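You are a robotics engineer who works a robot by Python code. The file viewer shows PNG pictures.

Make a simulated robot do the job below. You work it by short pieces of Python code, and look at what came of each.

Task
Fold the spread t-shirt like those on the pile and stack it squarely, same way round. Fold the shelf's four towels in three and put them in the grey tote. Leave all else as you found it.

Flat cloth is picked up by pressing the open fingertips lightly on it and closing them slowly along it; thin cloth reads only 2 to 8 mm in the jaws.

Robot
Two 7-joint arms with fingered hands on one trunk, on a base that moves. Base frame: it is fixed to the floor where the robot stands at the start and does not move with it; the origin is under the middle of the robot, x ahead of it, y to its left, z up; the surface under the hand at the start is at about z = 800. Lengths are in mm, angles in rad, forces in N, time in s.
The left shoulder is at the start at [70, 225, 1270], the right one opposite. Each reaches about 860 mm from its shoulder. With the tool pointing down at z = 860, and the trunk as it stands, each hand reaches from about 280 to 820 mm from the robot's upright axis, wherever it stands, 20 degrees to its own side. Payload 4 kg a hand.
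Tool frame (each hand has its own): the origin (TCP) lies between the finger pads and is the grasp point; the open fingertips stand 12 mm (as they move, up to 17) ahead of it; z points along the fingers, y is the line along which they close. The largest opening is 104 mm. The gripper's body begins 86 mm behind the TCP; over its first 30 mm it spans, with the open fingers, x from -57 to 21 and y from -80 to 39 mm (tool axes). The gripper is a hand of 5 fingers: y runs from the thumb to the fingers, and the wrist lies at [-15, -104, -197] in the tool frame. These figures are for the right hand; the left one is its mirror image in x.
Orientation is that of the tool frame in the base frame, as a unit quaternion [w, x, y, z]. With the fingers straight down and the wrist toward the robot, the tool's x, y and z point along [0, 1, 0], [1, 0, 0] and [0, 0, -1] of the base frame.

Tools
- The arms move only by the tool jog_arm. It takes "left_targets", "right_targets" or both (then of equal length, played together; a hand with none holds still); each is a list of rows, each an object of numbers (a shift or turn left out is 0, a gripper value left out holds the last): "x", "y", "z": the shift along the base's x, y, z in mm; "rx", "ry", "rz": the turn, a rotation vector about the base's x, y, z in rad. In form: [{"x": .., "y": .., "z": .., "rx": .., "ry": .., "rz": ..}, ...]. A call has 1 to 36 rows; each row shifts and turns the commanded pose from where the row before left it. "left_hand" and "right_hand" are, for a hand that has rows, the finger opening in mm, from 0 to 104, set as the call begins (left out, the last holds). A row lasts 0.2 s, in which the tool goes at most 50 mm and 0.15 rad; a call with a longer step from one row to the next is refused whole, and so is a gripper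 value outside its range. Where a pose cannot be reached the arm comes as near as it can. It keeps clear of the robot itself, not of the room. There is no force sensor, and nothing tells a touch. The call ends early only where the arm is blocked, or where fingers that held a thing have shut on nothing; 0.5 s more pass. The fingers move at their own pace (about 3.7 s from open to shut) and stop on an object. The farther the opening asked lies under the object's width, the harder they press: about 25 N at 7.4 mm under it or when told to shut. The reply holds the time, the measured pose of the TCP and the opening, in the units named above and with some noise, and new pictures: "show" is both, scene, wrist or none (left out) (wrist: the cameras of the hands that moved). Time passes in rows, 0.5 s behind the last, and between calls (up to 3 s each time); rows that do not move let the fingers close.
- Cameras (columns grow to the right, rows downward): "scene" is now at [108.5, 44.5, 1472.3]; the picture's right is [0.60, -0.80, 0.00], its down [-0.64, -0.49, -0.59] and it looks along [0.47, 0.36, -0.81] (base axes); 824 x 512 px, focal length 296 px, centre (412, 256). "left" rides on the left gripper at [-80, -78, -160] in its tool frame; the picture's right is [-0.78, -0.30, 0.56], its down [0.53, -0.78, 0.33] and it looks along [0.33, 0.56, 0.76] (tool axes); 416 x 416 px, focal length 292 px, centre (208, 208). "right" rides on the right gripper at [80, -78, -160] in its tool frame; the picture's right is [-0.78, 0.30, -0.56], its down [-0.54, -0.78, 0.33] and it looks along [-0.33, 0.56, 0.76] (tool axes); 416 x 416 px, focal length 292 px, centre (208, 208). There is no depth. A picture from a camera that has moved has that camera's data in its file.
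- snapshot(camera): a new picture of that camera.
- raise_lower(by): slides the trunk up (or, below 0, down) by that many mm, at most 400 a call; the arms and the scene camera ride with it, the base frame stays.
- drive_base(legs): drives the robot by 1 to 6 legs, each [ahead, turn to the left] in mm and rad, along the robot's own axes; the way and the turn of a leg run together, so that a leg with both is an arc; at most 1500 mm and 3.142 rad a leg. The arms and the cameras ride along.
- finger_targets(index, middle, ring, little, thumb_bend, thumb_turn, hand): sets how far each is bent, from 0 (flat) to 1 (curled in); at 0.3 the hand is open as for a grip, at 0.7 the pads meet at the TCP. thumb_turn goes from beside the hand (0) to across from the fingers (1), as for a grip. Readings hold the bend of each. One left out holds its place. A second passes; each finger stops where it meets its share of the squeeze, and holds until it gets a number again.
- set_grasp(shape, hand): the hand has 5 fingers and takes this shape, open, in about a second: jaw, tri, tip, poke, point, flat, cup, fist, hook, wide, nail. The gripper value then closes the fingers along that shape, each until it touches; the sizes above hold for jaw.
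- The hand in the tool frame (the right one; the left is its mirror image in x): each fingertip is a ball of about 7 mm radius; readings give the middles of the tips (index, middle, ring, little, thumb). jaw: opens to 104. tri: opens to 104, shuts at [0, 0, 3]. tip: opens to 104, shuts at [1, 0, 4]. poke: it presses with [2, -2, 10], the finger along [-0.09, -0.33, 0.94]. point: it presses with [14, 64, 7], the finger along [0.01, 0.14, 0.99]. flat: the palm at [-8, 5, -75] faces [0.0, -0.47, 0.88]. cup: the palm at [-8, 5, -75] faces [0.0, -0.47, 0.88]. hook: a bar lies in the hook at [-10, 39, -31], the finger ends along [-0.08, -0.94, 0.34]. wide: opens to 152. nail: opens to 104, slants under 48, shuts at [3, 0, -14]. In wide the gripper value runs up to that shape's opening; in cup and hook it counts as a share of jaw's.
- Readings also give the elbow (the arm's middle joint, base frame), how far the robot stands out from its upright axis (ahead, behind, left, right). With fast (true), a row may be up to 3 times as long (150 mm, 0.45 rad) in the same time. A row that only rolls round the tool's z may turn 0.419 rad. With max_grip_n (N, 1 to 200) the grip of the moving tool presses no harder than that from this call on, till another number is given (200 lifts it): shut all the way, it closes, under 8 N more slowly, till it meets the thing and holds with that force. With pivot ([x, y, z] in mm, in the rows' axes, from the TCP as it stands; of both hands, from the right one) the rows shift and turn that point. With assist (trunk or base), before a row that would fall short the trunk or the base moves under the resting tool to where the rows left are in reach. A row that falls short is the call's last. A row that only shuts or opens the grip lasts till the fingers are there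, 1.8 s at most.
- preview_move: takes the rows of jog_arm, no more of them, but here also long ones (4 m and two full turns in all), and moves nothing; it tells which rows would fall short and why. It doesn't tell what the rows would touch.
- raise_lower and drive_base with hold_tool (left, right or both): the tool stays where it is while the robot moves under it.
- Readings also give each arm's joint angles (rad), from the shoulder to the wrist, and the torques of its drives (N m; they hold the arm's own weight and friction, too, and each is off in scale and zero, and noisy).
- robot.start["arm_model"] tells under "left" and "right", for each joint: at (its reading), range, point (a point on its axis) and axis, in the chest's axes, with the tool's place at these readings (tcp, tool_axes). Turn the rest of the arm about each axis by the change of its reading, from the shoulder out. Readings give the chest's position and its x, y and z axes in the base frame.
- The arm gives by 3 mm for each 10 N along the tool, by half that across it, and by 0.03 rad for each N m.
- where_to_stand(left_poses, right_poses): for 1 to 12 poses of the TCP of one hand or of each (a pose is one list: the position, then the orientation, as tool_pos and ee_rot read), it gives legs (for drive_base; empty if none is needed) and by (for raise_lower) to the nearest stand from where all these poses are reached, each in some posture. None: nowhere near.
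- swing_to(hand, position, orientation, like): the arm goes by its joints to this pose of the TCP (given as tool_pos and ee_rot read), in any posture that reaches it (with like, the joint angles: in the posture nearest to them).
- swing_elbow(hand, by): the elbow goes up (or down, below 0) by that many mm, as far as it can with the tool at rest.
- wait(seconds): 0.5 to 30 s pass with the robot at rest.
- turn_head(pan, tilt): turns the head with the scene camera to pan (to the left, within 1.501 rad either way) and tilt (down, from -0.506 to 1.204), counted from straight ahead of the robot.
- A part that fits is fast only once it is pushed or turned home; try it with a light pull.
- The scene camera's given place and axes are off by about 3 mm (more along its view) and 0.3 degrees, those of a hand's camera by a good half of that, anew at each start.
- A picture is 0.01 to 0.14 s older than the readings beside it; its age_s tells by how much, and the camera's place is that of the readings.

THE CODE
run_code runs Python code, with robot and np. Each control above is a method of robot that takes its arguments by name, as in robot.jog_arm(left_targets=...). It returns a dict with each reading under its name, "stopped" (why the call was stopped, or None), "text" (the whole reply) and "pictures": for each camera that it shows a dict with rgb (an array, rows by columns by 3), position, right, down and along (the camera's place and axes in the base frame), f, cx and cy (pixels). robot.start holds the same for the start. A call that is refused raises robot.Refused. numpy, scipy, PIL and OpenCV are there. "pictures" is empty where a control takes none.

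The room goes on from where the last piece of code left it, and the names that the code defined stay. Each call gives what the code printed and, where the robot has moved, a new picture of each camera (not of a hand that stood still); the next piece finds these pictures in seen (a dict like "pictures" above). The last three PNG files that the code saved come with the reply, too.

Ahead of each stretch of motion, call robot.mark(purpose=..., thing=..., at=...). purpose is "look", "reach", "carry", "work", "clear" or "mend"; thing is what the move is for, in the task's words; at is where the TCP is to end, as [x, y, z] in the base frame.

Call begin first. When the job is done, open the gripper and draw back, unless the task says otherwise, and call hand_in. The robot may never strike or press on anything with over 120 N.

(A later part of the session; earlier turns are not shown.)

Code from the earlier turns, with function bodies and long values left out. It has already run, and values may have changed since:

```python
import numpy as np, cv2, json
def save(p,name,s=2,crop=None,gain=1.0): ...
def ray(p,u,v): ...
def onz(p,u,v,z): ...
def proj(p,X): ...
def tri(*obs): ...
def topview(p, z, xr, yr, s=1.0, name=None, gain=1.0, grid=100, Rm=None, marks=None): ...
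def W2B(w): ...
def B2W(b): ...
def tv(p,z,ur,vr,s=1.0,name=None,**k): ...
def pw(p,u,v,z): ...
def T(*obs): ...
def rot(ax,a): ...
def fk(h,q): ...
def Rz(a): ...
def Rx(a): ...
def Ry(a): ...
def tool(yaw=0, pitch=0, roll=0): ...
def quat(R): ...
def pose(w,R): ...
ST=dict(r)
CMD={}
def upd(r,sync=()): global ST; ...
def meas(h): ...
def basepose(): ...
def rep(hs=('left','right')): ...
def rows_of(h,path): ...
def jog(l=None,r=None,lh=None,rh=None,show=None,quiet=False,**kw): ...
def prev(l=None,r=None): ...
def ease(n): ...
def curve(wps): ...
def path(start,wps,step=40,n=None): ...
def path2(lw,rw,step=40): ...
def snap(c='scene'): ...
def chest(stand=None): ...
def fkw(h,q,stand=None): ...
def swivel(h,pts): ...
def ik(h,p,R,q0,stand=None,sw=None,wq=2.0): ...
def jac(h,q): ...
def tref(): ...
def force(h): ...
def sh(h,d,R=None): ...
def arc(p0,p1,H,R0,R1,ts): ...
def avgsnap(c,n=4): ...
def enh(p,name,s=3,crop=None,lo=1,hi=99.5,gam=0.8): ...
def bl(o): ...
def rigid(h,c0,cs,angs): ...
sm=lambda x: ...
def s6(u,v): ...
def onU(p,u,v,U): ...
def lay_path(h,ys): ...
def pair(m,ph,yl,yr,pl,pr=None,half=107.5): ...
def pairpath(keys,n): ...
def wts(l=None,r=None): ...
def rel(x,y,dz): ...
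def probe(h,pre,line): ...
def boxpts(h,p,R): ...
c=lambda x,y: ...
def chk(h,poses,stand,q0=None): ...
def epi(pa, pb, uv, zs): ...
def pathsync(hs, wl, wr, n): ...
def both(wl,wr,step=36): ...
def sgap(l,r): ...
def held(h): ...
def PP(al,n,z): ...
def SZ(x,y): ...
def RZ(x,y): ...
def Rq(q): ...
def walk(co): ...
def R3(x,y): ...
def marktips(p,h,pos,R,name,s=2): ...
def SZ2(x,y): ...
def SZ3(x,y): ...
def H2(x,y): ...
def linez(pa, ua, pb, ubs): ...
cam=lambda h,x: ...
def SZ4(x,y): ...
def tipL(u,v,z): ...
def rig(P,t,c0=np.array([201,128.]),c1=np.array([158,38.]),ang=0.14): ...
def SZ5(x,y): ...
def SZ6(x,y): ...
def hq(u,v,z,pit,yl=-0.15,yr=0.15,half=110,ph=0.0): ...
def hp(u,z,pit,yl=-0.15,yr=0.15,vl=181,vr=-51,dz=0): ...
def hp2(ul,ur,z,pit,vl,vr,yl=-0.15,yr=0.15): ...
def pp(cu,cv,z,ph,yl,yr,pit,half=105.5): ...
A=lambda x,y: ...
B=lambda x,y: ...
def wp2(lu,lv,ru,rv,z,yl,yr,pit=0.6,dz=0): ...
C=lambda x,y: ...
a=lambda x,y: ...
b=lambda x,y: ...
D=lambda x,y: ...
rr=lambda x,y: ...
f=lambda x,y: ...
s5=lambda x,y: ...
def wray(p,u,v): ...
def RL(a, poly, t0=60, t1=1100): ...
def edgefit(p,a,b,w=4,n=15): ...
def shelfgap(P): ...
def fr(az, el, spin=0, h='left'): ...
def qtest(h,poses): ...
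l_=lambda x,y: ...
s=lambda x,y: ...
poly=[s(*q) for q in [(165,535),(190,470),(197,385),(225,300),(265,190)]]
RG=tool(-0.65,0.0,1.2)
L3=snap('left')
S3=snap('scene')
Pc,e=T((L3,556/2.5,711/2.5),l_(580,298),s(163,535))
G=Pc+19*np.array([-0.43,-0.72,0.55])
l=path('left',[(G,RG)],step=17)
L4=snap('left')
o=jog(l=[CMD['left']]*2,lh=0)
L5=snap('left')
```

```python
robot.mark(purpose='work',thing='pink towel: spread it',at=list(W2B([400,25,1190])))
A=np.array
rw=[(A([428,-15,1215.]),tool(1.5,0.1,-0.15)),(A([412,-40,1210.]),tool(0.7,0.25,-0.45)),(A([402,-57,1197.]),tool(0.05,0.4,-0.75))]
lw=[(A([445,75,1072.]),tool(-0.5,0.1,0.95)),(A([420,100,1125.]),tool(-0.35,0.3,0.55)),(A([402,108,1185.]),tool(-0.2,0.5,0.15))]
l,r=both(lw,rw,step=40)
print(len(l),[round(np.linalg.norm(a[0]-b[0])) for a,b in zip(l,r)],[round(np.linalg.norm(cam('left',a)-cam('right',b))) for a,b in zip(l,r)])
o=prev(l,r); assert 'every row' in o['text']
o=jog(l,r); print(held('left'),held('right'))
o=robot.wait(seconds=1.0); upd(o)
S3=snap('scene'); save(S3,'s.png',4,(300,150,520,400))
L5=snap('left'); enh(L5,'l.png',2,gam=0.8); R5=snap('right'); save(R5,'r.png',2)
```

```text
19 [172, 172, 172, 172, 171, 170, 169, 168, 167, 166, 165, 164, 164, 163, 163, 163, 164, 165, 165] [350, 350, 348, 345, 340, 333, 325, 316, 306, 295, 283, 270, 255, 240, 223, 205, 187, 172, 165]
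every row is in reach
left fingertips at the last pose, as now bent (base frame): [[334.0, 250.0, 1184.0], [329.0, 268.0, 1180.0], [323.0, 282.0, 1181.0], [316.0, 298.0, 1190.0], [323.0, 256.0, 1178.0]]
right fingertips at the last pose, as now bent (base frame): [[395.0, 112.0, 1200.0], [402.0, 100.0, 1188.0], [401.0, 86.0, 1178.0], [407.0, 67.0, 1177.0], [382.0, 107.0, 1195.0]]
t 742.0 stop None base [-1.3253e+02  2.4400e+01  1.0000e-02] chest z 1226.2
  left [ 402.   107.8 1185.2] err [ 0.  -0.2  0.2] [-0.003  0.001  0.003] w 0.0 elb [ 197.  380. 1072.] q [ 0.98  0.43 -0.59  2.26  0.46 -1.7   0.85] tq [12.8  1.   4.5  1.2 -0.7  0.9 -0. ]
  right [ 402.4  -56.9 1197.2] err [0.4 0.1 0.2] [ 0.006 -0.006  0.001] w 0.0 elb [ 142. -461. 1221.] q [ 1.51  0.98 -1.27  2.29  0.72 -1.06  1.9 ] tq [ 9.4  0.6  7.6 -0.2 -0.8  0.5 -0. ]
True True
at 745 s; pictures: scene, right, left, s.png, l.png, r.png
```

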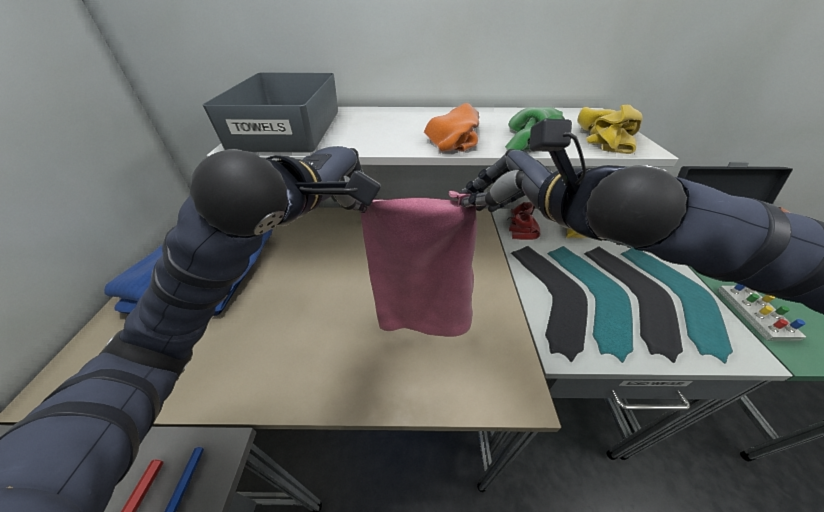

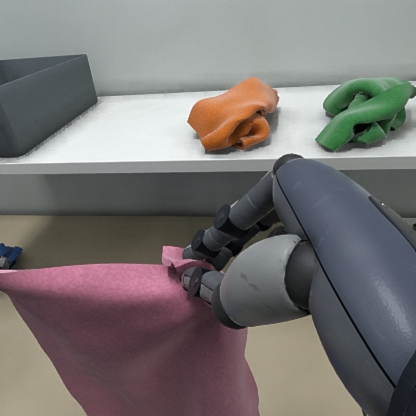

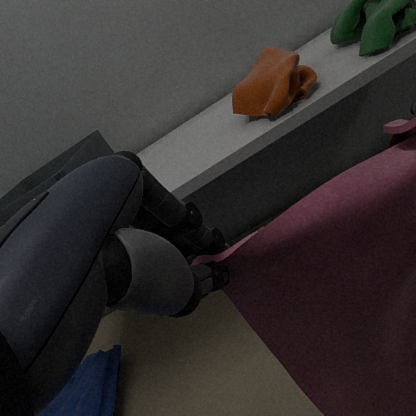

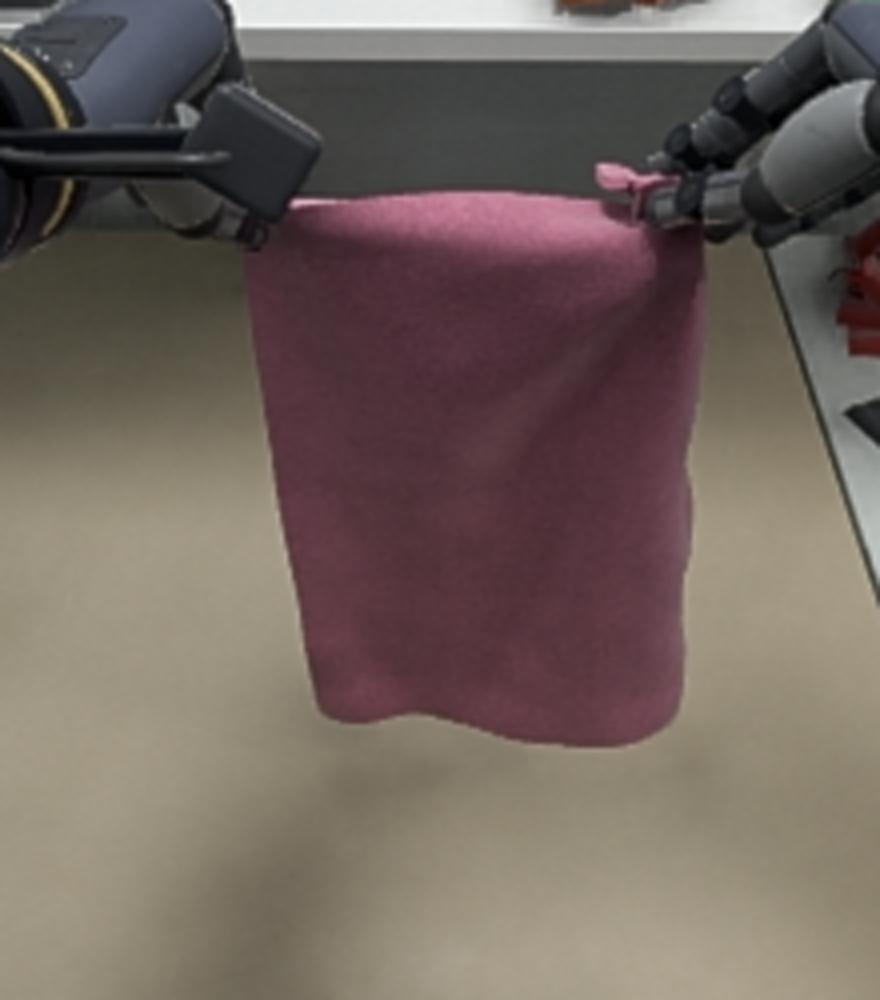

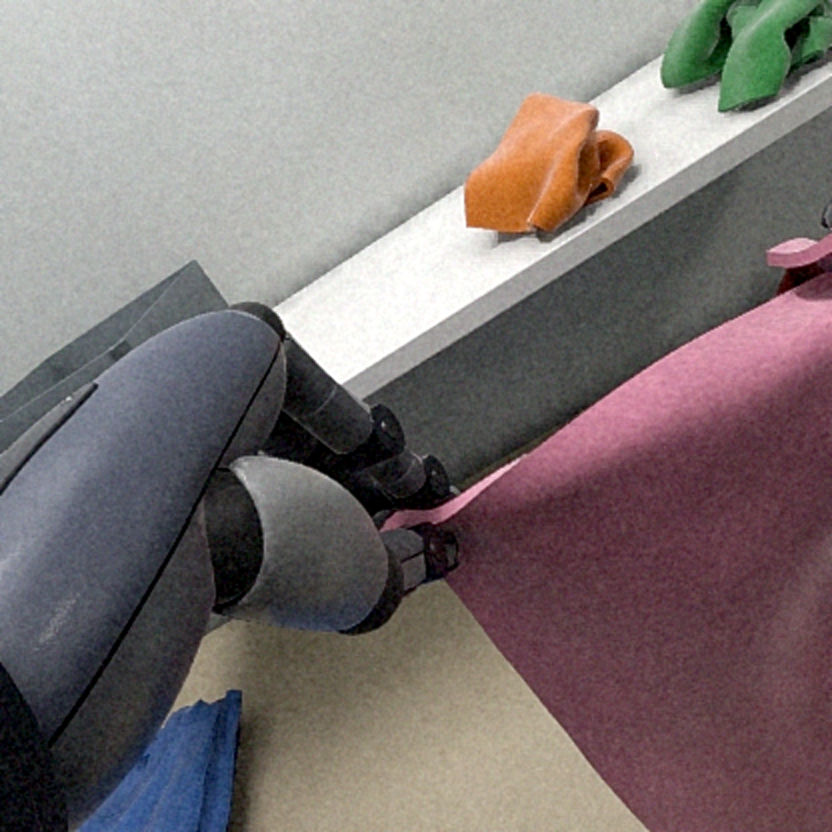

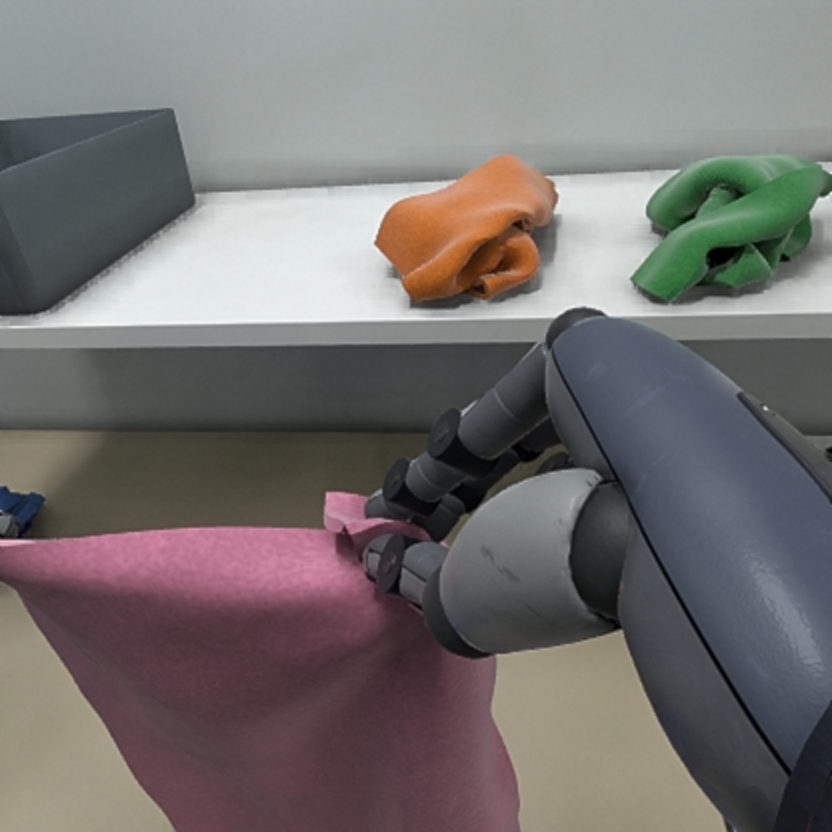

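```python
s=lambda x,y:(S3,300+x/4,150+y/4)
print([np.round(onU(*s(*q),395)) for q in [(320,712),(600,745),(683,690),(245,255),(705,230)]])
rw=[(A([398,-66,1188.]),tool(-0.45,0.3,-0.85))]
lw=[(A([398,108,1172.]),tool(-0.25,0.5,0.15))]
l,r=both(lw,rw,step=25)
print(len(l),[round(np.linalg.norm(a[0]-b[0])) for a,b in zip(l,r)],[round(np.linalg.norm(cam('left',a)-cam('right',b))) for a,b in zip(l,r)])
o=prev(l,r); assert 'every row' in o['text']
o=jog(l,r); print(held('left'),held('right'))
S3=snap('scene'); save(S3,'s.png',4,(300,150,520,400))
R5=snap('right'); save(R5,'r.png',2)
```

```text
[array([395., 104., 844.]), array([395., -64., 811.]), array([ 395., -106.,  870.]), array([ 395.,  110., 1169.]), array([ 395.,  -73., 1182.])]
6 [166, 168, 170, 172, 174, 175] [164, 160, 155, 150, 147, 146]
every row is in reach
left fingertips at the last pose, as now bent (base frame): [[330.0, 248.0, 1171.0], [324.0, 267.0, 1168.0], [321.0, 281.0, 1168.0], [314.0, 297.0, 1177.0], [320.0, 255.0, 1166.0]]
right fingertips at the last pose, as now bent (base frame): [[399.0, 100.0, 1190.0], [402.0, 87.0, 1178.0], [391.0, 76.0, 1167.0], [389.0, 57.0, 1164.0], [385.0, 99.0, 1184.0]]
t 746.2 stop None base [-1.3253e+02  2.4400e+01  1.0000e-02] chest z 1227.0
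  left [ 398.   107.7 1171.5] err [ 0.  -0.3 -0.5] [-0.003  0.005  0.   ] w 0.0 elb [ 185.  390. 1061.] q [ 0.93  0.46 -0.57  2.28  0.49 -1.63  0.82] tq [13.4  1.   4.4  1.5 -1.   0.8 -0. ]
  right [ 398.5  -66.  1188.2] err [0.5 0.  0.2] [-0.002 -0.002 -0.005] w 0.0 elb [ 190. -416. 1217.] q [ 1.51  0.78 -1.29  2.37  0.53 -1.64  2.34] tq [ 9.9  0.4  6.7 -0.2 -1.  -0.1 -0. ]
True True
at 747 s; pictures: scene, right, left, s.png, r.png
```

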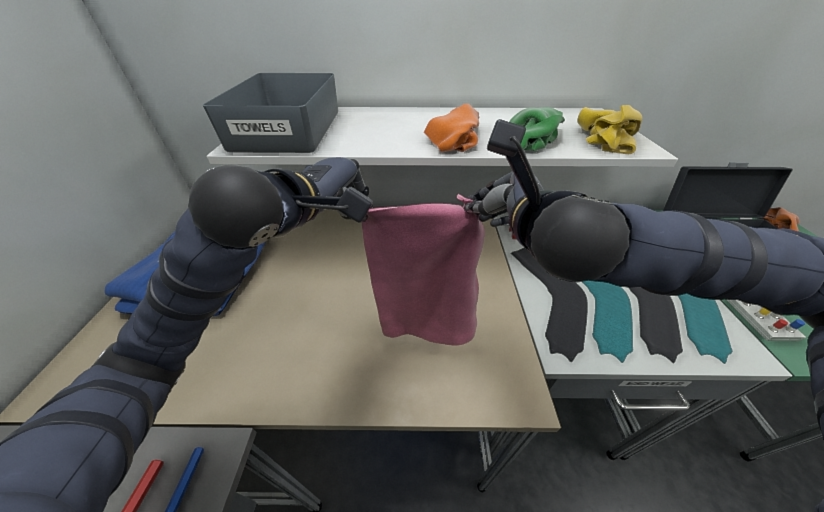

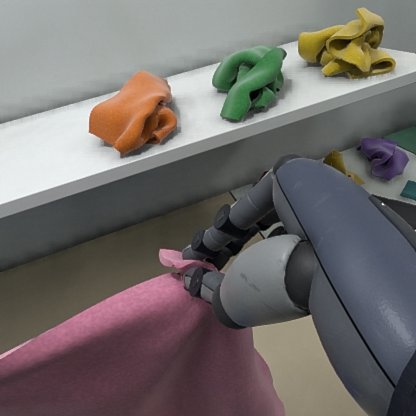

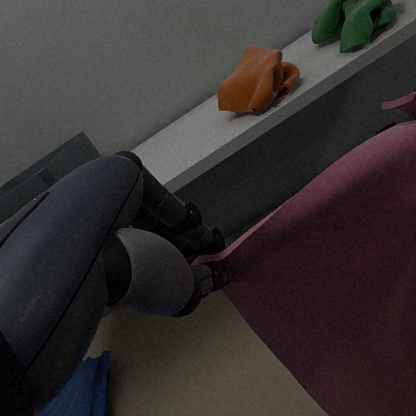

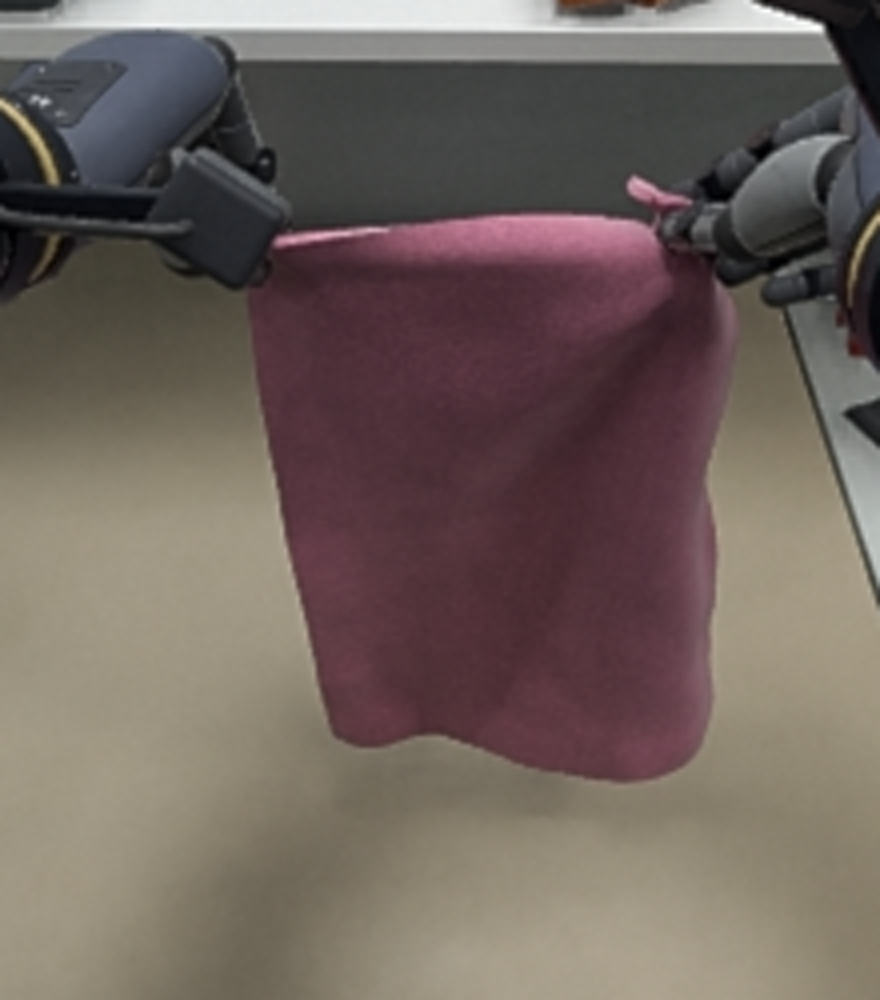

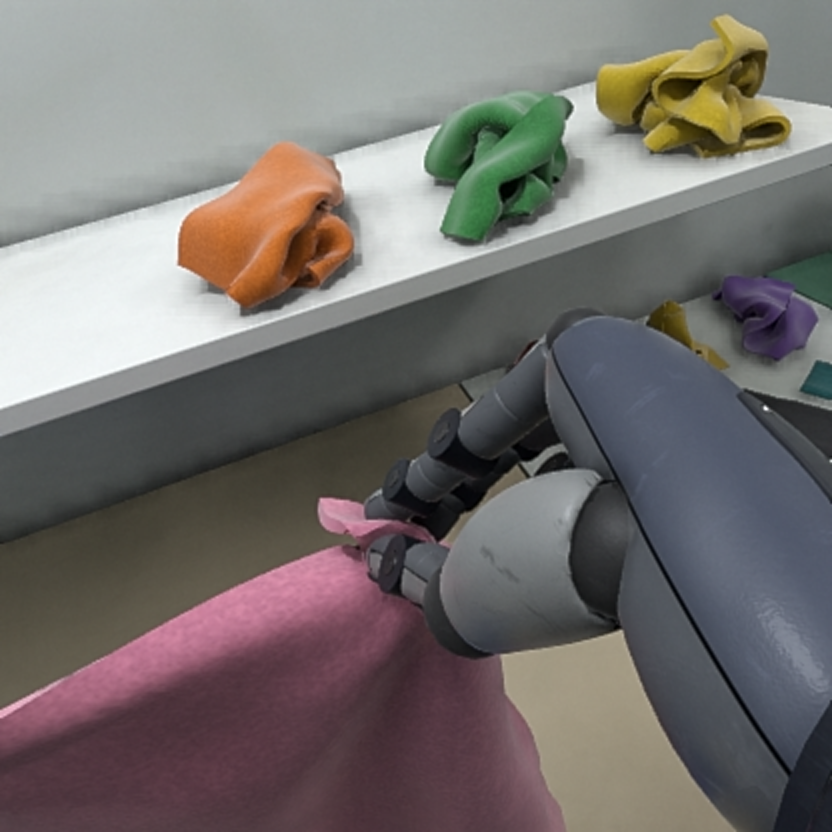

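```python
robot.mark(purpose='work',thing='pink towel: lay it flat',at=list(W2B([315,22,905])))
def tw(u,z,pl=0.5,pr=0.3,yr=-0.4,rr=-0.8,vl=108,vr=-66,dz=12,du=0): return (A([u,vl,z],float),tool(-0.25,pl,0.15)),(A([u+du,vr,z+dz],float),tool(yr,pr,rr))
W=[tw(480,1178),tw(545,1170),tw(540,1140),tw(490,1085,0.55,0.35),tw(400,1000,0.65,0.45),tw(340,945,0.7,0.5)]
l,r=both([w[0] for w in W],[w[1] for w in W],step=24)
print(len(l),min(sgap(l,r)),min(round(np.linalg.norm(cam('left',a)-cam('right',b))) for a,b in zip(l,r)))
o=prev(l,r); assert 'every row' in o['text'] and min(sgap(l,r))>25
o=jog(l,r); print(held('left'),held('right'))
S3=snap('scene'); save(S3,'s.png',4,(300,220,520,420)); tv(S3,804,(250,650),(-180,220),2,'t.png')
```

```text
24 48 127
every row is in reach
left fingertips at the last pose, as now bent (base frame): [[277.0, 225.0, 945.0], [272.0, 244.0, 941.0], [267.0, 258.0, 941.0], [259.0, 274.0, 949.0], [268.0, 232.0, 938.0]]
right fingertips at the last pose, as now bent (base frame): [[346.0, 77.0, 960.0], [350.0, 63.0, 949.0], [339.0, 52.0, 937.0], [335.0, 33.0, 934.0], [332.0, 75.0, 952.0]]
t 752.8 stop None base [-1.3253e+02  2.4400e+01  1.0000e-02] chest z 1227.5
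  left [339.8 107.  945.2] err [-0.2 -1.   0.2] [-0.003  0.005 -0.003] w 0.0 elb [-48. 412. 940.] q [ 0.01  0.55 -0.66  2.3  -0.4  -0.82  0.98] tq [ 5.1  2.6  3.4  6.5 -0.8  0.8  0. ]
  right [339.8 -66.  957.3] err [-0.2  0.   0.3] [ 0.    -0.002 -0.001] w 0.0 elb [ 148. -393. 1058.] q [ 0.89  0.69 -1.7   2.31 -0.46 -1.74  2.51] tq [ 8.6  2.2  5.7  3.2 -0.9 -0.2 -0.1]
True True
at 753 s; pictures: scene, right, left, s.png, t.png
```

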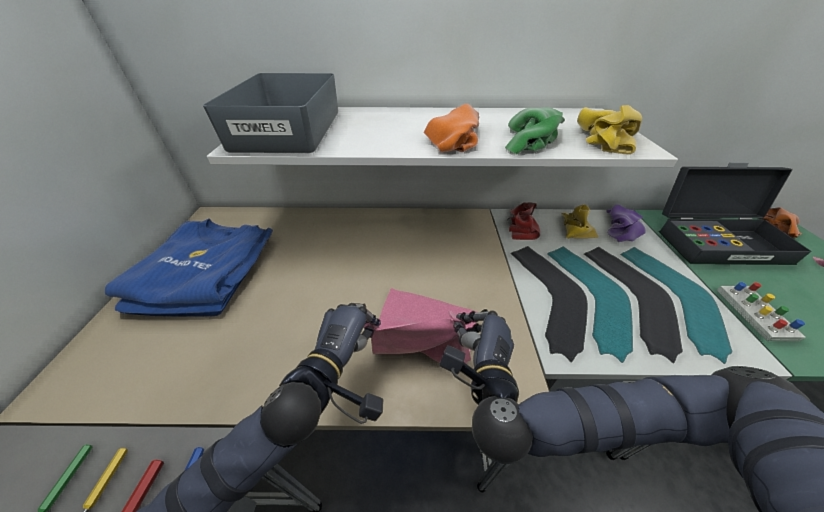

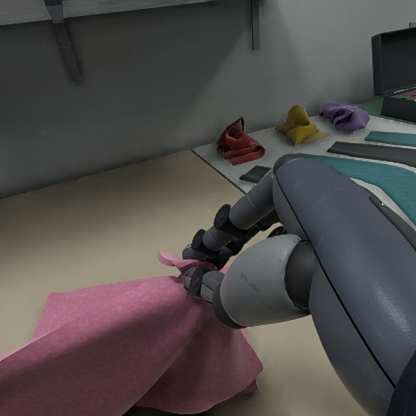

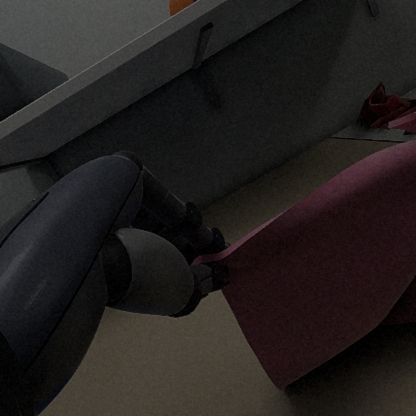

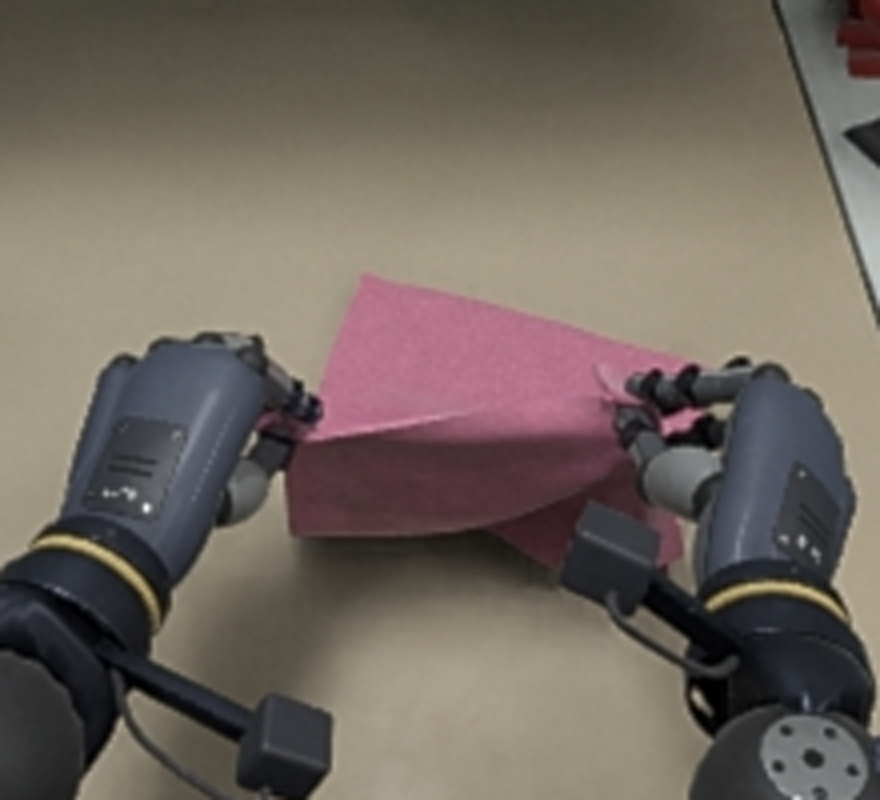

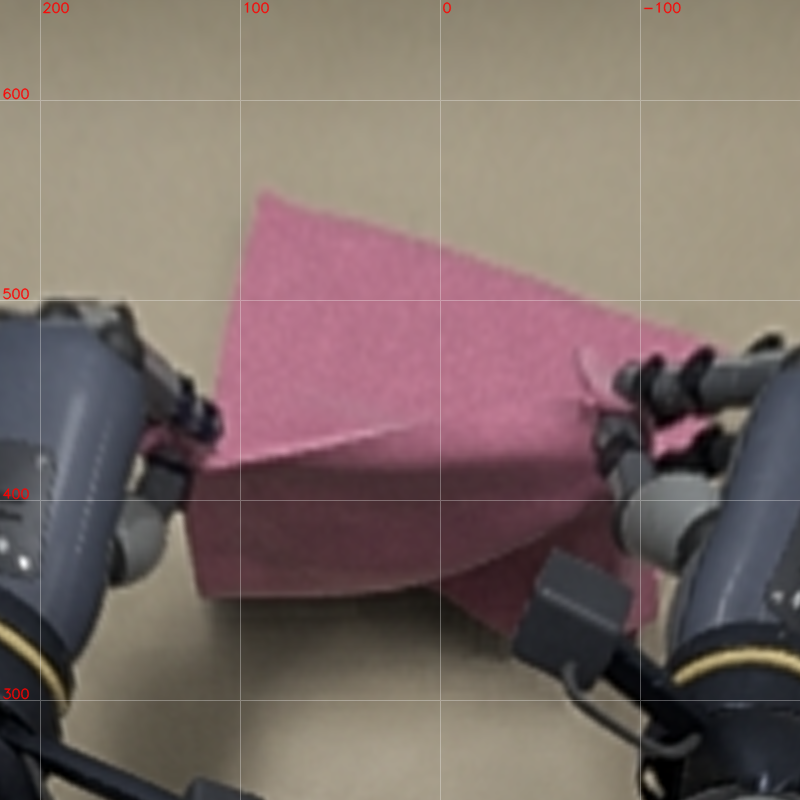

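```python
lw=[(A([270,128,885.]),tool(-0.25,0.85,0.1)),(A([215,146,845.]),tool(-0.22,1.0,0.05)),(A([186,153,824.]),tool(-0.2,1.15,0))]
rw=[(A([264,-45,897.]),tool(-0.3,0.6,-0.75)),(A([205,-27,858.]),tool(-0.25,0.65,-0.7)),(A([172,-20,838.]),tool(-0.2,0.7,-0.65))]
l,r=both(lw,rw,step=24)
print(len(l),[round(np.linalg.norm(a[0]-b[0])) for a,b in zip(l,r)],[round(np.linalg.norm(cam('left',a)-cam('right',b))) for a,b in zip(l,r)])
o=prev(l,r); assert 'every row' in o['text']
```

```text
11 [174, 174, 174, 174, 174, 174, 174, 174, 174, 174, 174] [127, 127, 127, 128, 128, 130, 133, 136, 142, 147, 149]
every row is in reach
left fingertips at the last pose, as now bent (base frame): [[119.0, 207.0, 826.0], [112.0, 226.0, 823.0], [107.0, 240.0, 824.0], [94.0, 253.0, 831.0], [112.0, 215.0, 817.0]]
right fingertips at the last pose, as now bent (base frame): [[172.0, 55.0, 841.0], [180.0, 40.0, 832.0], [171.0, 27.0, 821.0], [168.0, 7.0, 821.0], [160.0, 51.0, 832.0]]
at 753 s; pictures: scene
```

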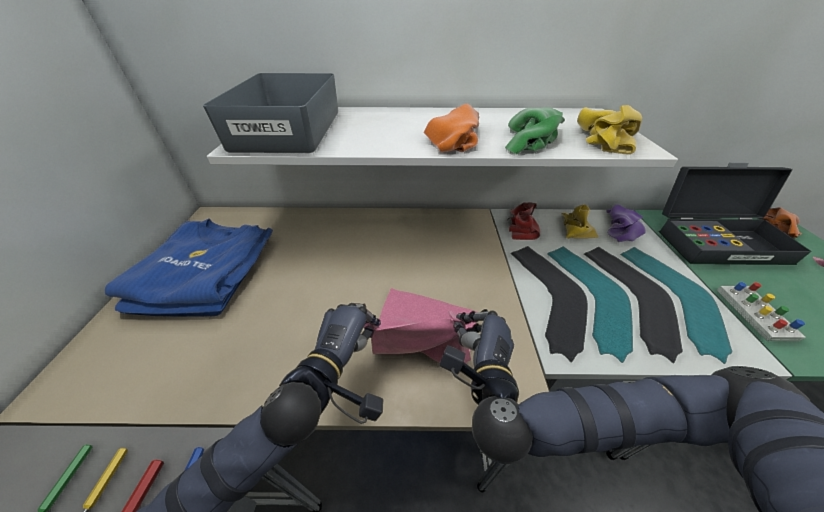

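```python
o=robot.drive_base(legs=[[-70,0]]); upd(o,('left','right')); rep()
lw=[(A([232,130,885.]),tool(-0.25,0.85,0.1)),(A([203,146,845.]),tool(-0.22,1.0,0.05)),(A([186,153,824.]),tool(-0.2,1.15,0))]
rw=[(A([226,-44,897.]),tool(-0.3,0.6,-0.75)),(A([193,-27,858.]),tool(-0.25,0.65,-0.7)),(A([172,-20,838.]),tool(-0.2,0.7,-0.65))]
l,r=both(lw,rw,step=22)
o=prev(l,r); assert 'every row' in o['text']
o=jog(l,r); print(held('left'),held('right'))
S3=snap('scene'); save(S3,'s.png',4,(290,220,510,420)); tv(S3,804,(100,600),(-200,240),2,'t.png')
```

```text
t 754.6 stop None base [-2.0733e+02  2.1760e+01  1.0000e-02] chest z 1227.4
  left [268.1 106.3 944.7] err [0. 0. 0.] [0. 0. 0.] w 0.0 elb [-121.  411.  940.] q [ 0.    0.55 -0.66  2.3  -0.4  -0.82  0.98] tq [ 5.6  2.6  2.8  6.3 -0.7  0.6 -0. ]
  right [268.6 -66.8 956.6] err [0. 0. 0.] [0. 0. 0.] w 0.0 elb [  76. -394. 1058.] q [ 0.89  0.69 -1.7   2.31 -0.46 -1.74  2.51] tq [ 8.2  1.7  5.7  2.9 -0.9 -0.2 -0.1]
every row is in reach
left fingertips at the last pose, as now bent (base frame): [[117.0, 207.0, 827.0], [111.0, 226.0, 824.0], [106.0, 239.0, 825.0], [92.0, 253.0, 832.0], [110.0, 215.0, 817.0]]
right fingertips at the last pose, as now bent (base frame): [[171.0, 55.0, 842.0], [178.0, 40.0, 833.0], [169.0, 26.0, 822.0], [167.0, 7.0, 821.0], [159.0, 51.0, 832.0]]
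t 757.6 stop None base [-2.0733e+02  2.1760e+01  1.0000e-02] chest z 1227.7
  left [185.3 152.7 825.1] err [-0.7 -0.3  1.1] [ 0.005 -0.004 -0.003] w 0.0 elb [-220.  412.  952.] q [-0.34  0.56 -0.75  1.78 -2.17 -0.88  2.38] tq [ 0.3  3.4  1.9  6.5 -0.4 -1.  -0.1]
  right [171.3 -19.8 839. ] err [-0.7  0.2  1. ] [0.004 0.    0.   ] w 0.0 elb [ -22. -346.  951.] q [ 0.39  0.52 -1.7   2.   -1.05 -1.7   2.38] tq [ 5.2  1.2  3.2  4.  -0.9 -0.3 -0.1]
True True
at 758 s; pictures: scene, right, left, s.png, t.png
```

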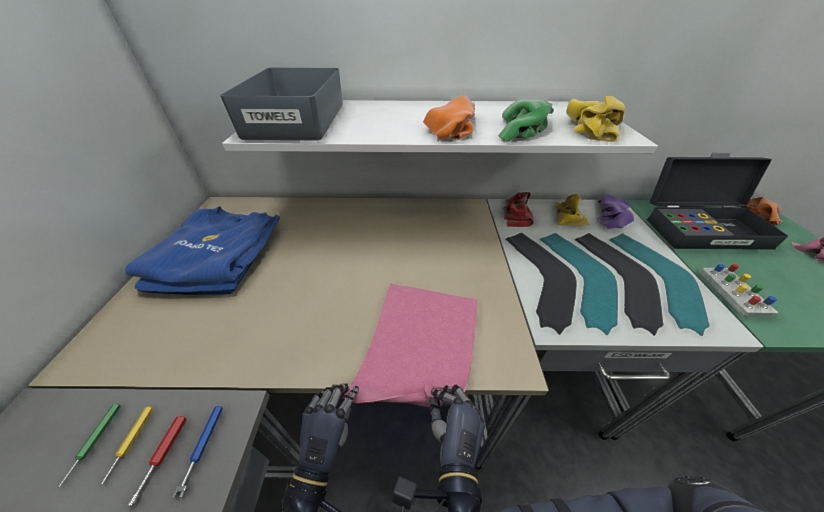

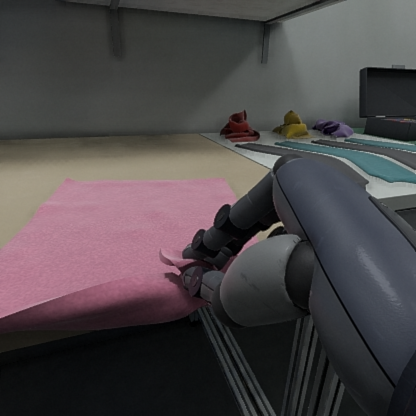

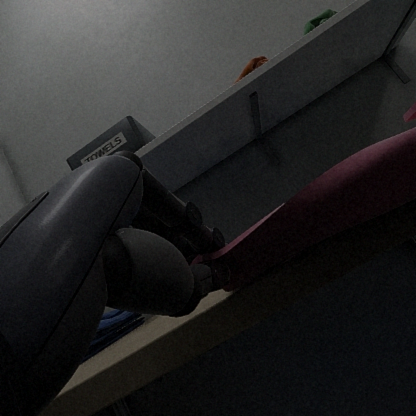

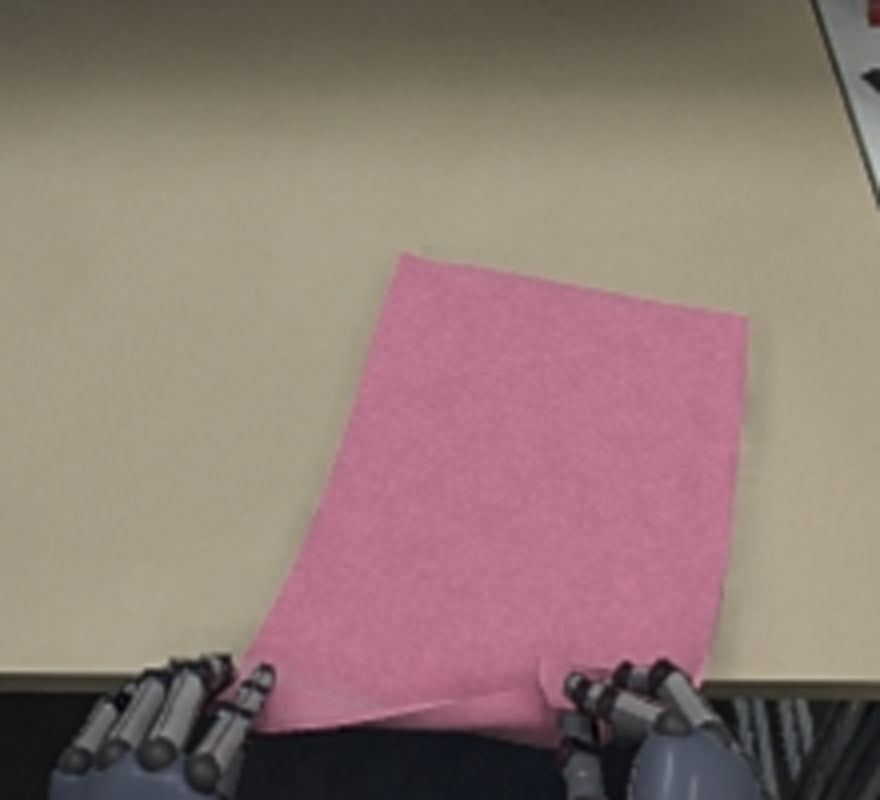

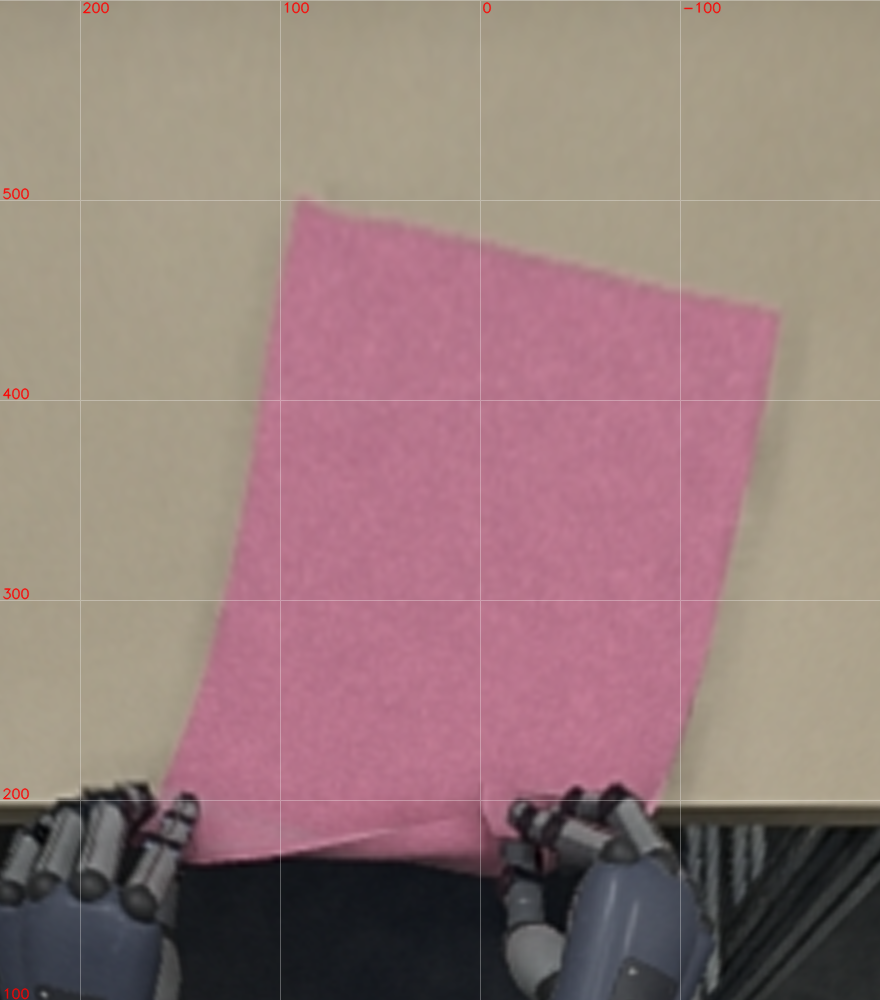

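```python
robot.mark(purpose='mend',thing='pink towel, turned-over corner',at=list(W2B([100,-75,830])))
r=path('right',[(A([150,-32,828.]),tool(-0.1,0.8,-0.6))],step=14)
o=jog(r=r,quiet=True)
r=[r[-1]]*3+path('right',[(A([125,-45,828.]),tool(0.0,0.95,-0.4)),(A([95,-65,835.]),tool(0.1,1.1,-0.15))],step=14)
o=prev(None,r); assert 'every row' in o['text']
o=jog(r=r,rh=50)
S3=snap('scene'); save(S3,'s.png',4,(290,260,510,460)); R5=snap('right'); save(R5,'r.png',2.5); L5=snap('left'); enh(L5,'l.png',2)
```

```text
every row is in reach
right fingertips at the last pose, as now bent (base frame): [[115.0, -15.0, 839.0], [126.0, -30.0, 840.0], [125.0, -47.0, 832.0], [124.0, -66.0, 836.0], [109.0, -23.0, 827.0]]
t 762.9 stop None base [-2.0733e+02  2.1760e+01  1.0000e-02] chest z 1227.5
  right [ 94.3 -64.3 835.7] err [-0.7  0.7  0.7] [ 0.001 -0.002  0.002] w 49.9 elb [ -74. -380.  956.] q [ 0.22  0.63 -1.83  1.88 -1.62 -1.74  2.06] tq [ 3.2  2.4  1.8  4.  -0.9 -0.3 -0.1]
at 763 s; pictures: scene, right, s.png, r.png, l.png
```

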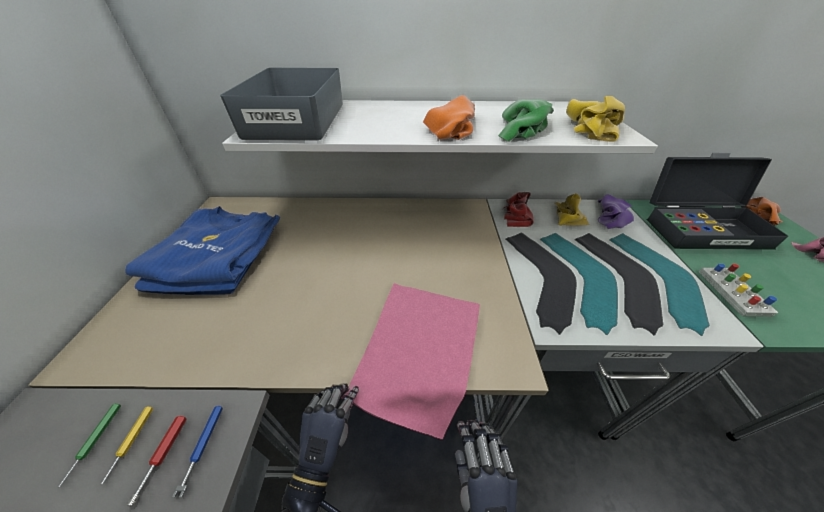

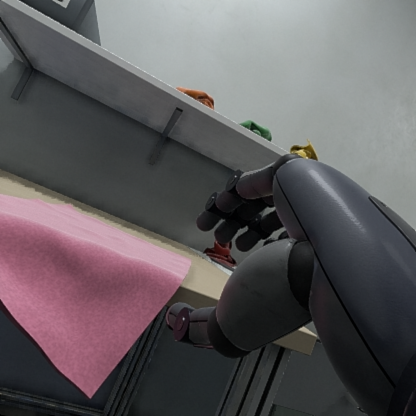

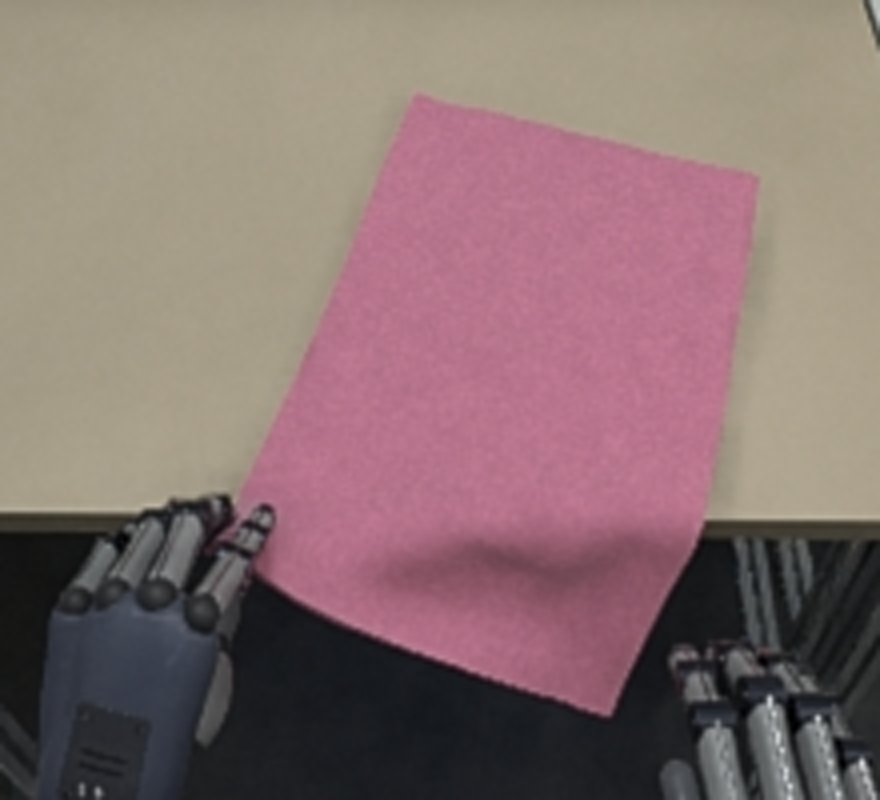

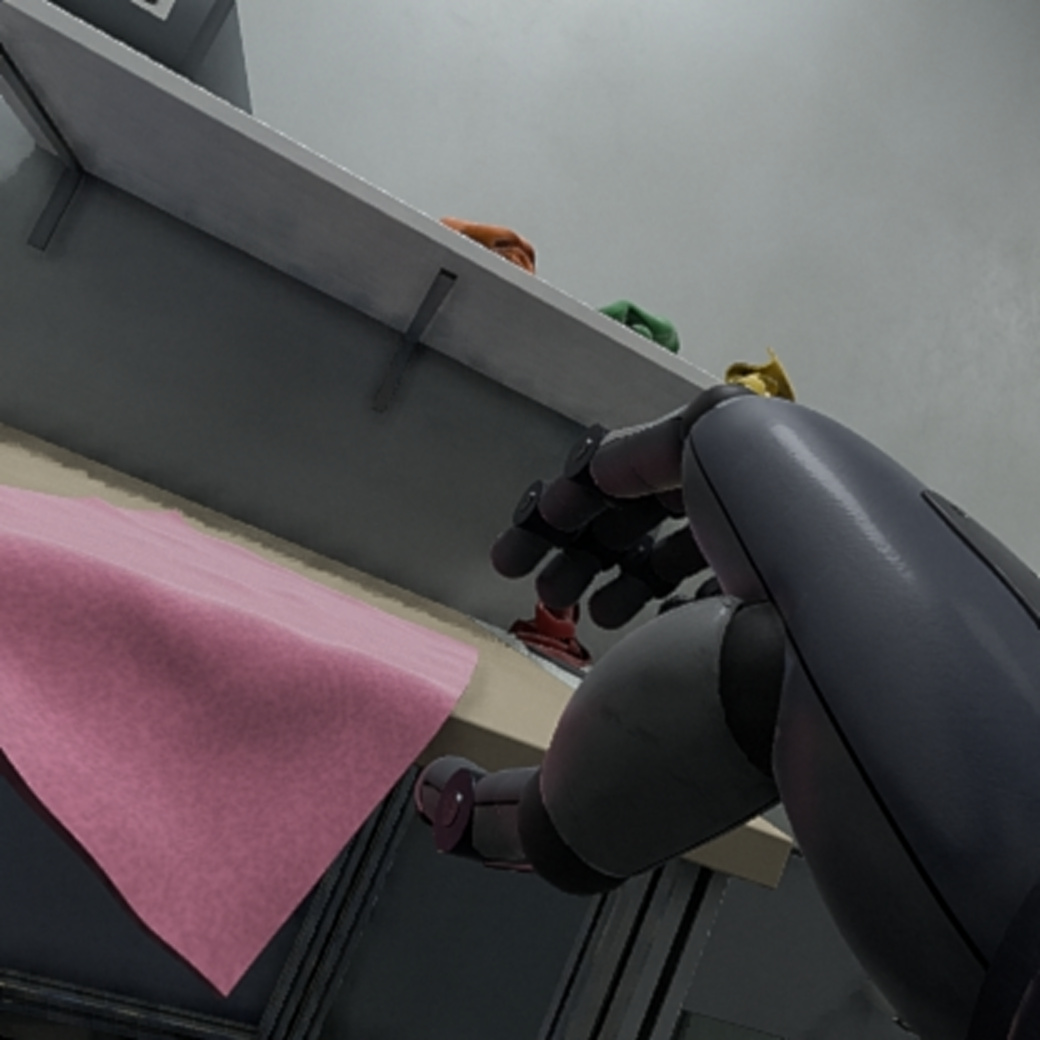

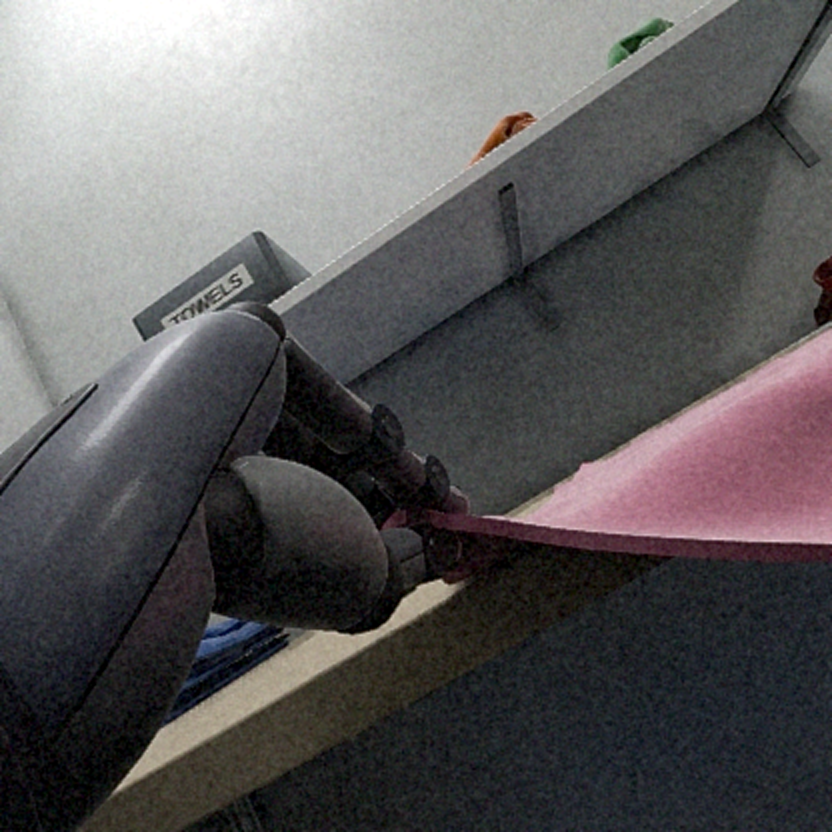

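```python
s=lambda x,y:(S3,290+x/4,260+y/4); r_=lambda x,y:(R5,x/2.5,y/2.5)
print('A',T(r_(227,997),s(612,717)))
poly=[s(*q) for q in [(612,717),(650,630),(697,545),(704,520)]]
for q in [(270,940),(330,865),(400,785),(450,715)]: print('side',RL(r_(*q),poly))
poly=[s(*q) for q in [(612,717),(500,683),(400,647),(320,610)]]
for q in [(180,955),(130,910),(60,830),(2,768)]: print('near',RL(r_(*q),poly))
print([np.round(pw(*s(*q),804)) for q in [(415,93),(759,176),(704,520),(240,505)]])
```

```text
A (array([128.1, -39.7, 715.9]), [1.5, 1.5])
side (array([130., -43., 733.]), 0.0)
side (array([147., -54., 750.]), 0.0)
side (array([171., -71., 773.]), 0.0)
side (array([181., -81., 801.]), 0.0)
near (array([131., -22., 722.]), 0.0)
near (array([134.,  -4., 729.]), 0.1)
near (array([137.,  22., 743.]), 0.0)
near (array([140.,  42., 753.]), 0.1)
[array([501.,  82., 804.]), array([ 428., -155.,  804.]), array([197., -89., 804.]), array([203., 161., 804.])]
at 763 s; pictures: none, as the robot has not moved
```

```python
robot.mark(purpose='work',thing='pink towel: square it',at=list(W2B([458,-43,836])))
Rt=tool(0.1,0.85)
th=Rt@A([0,-33,2.]); print(th)
def tpos(u,v,z): return A([u,v,z],float)-th
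r=path('right',[(A([170,-80,875.]),tool(0.1,1.0,-0.05)),(tpos(330,-102,845),Rt),(tpos(375,-105,825),Rt),(tpos(375,-105,809.5),Rt)],step=36)
o=prev(None,r); assert 'every row' in o['text']
o=jog(r=r)
c=A([186,153.]); d0=A([375,-105.])-c
rr=[];ll=[]
for t in ease(8):
    a_=0.28*t; q=c+Rz(a_)[:2,:2]@d0
    rr.append((tpos(q[0],q[1],809.5),Rt)); ll.append((A([186,153,824-6*t]),tool(-0.2+0.1*t,1.15,0)))
o=jog(ll,rr)
S3=snap('scene'); tv(S3,804,(100,600),(-200,240),2,'t.png')
```

```text
[-20.17558305  -2.02431051 -26.11221966]
every row is in reach
right fingertips at the last pose, as now bent (base frame): [[421.0, 75.0, 858.0], [429.0, 60.0, 858.0], [435.0, 45.0, 861.0], [435.0, 28.0, 871.0], [385.0, 49.0, 810.0]]
t 765.8 stop None base [-2.0733e+02  2.1760e+01  1.0000e-02] chest z 1228.2
  right [ 393.8 -102.6  836.6] err [-1.4  0.3  1. ] [-0.    -0.003 -0.003] w 49.3 elb [  49. -386. 1023.] q [ 0.72  0.66 -1.53  1.64 -0.9  -1.06  2.  ] tq [ 8.6  2.4  5.5  2.8 -0.5 -0.4 -0.1]
t 767.7 stop None base [-2.0733e+02  2.1760e+01  1.0000e-02] chest z 1227.0
  left [184.7 153.1 818.9] err [-1.3  0.1  0.9] [ 0.004 -0.    -0.002] w 0.0 elb [-231.  388.  942.] q [-0.36  0.48 -0.73  1.76 -2.15 -0.92  2.3 ] tq [ 0.5  2.8  0.8  6.4 -0.7 -0.9  0. ]
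  right [457.  -40.3 837.1] err [-2.1  0.4  1.5] [-0.    -0.003 -0.003] w 49.9 elb [  90. -317. 1012.] q [ 0.8   0.43 -1.5   1.37 -0.83 -0.98  1.97] tq [10.1  0.2  5.6  2.4 -0.4 -0.1 -0.1]
at 768 s; pictures: scene, right, left, t.png
```

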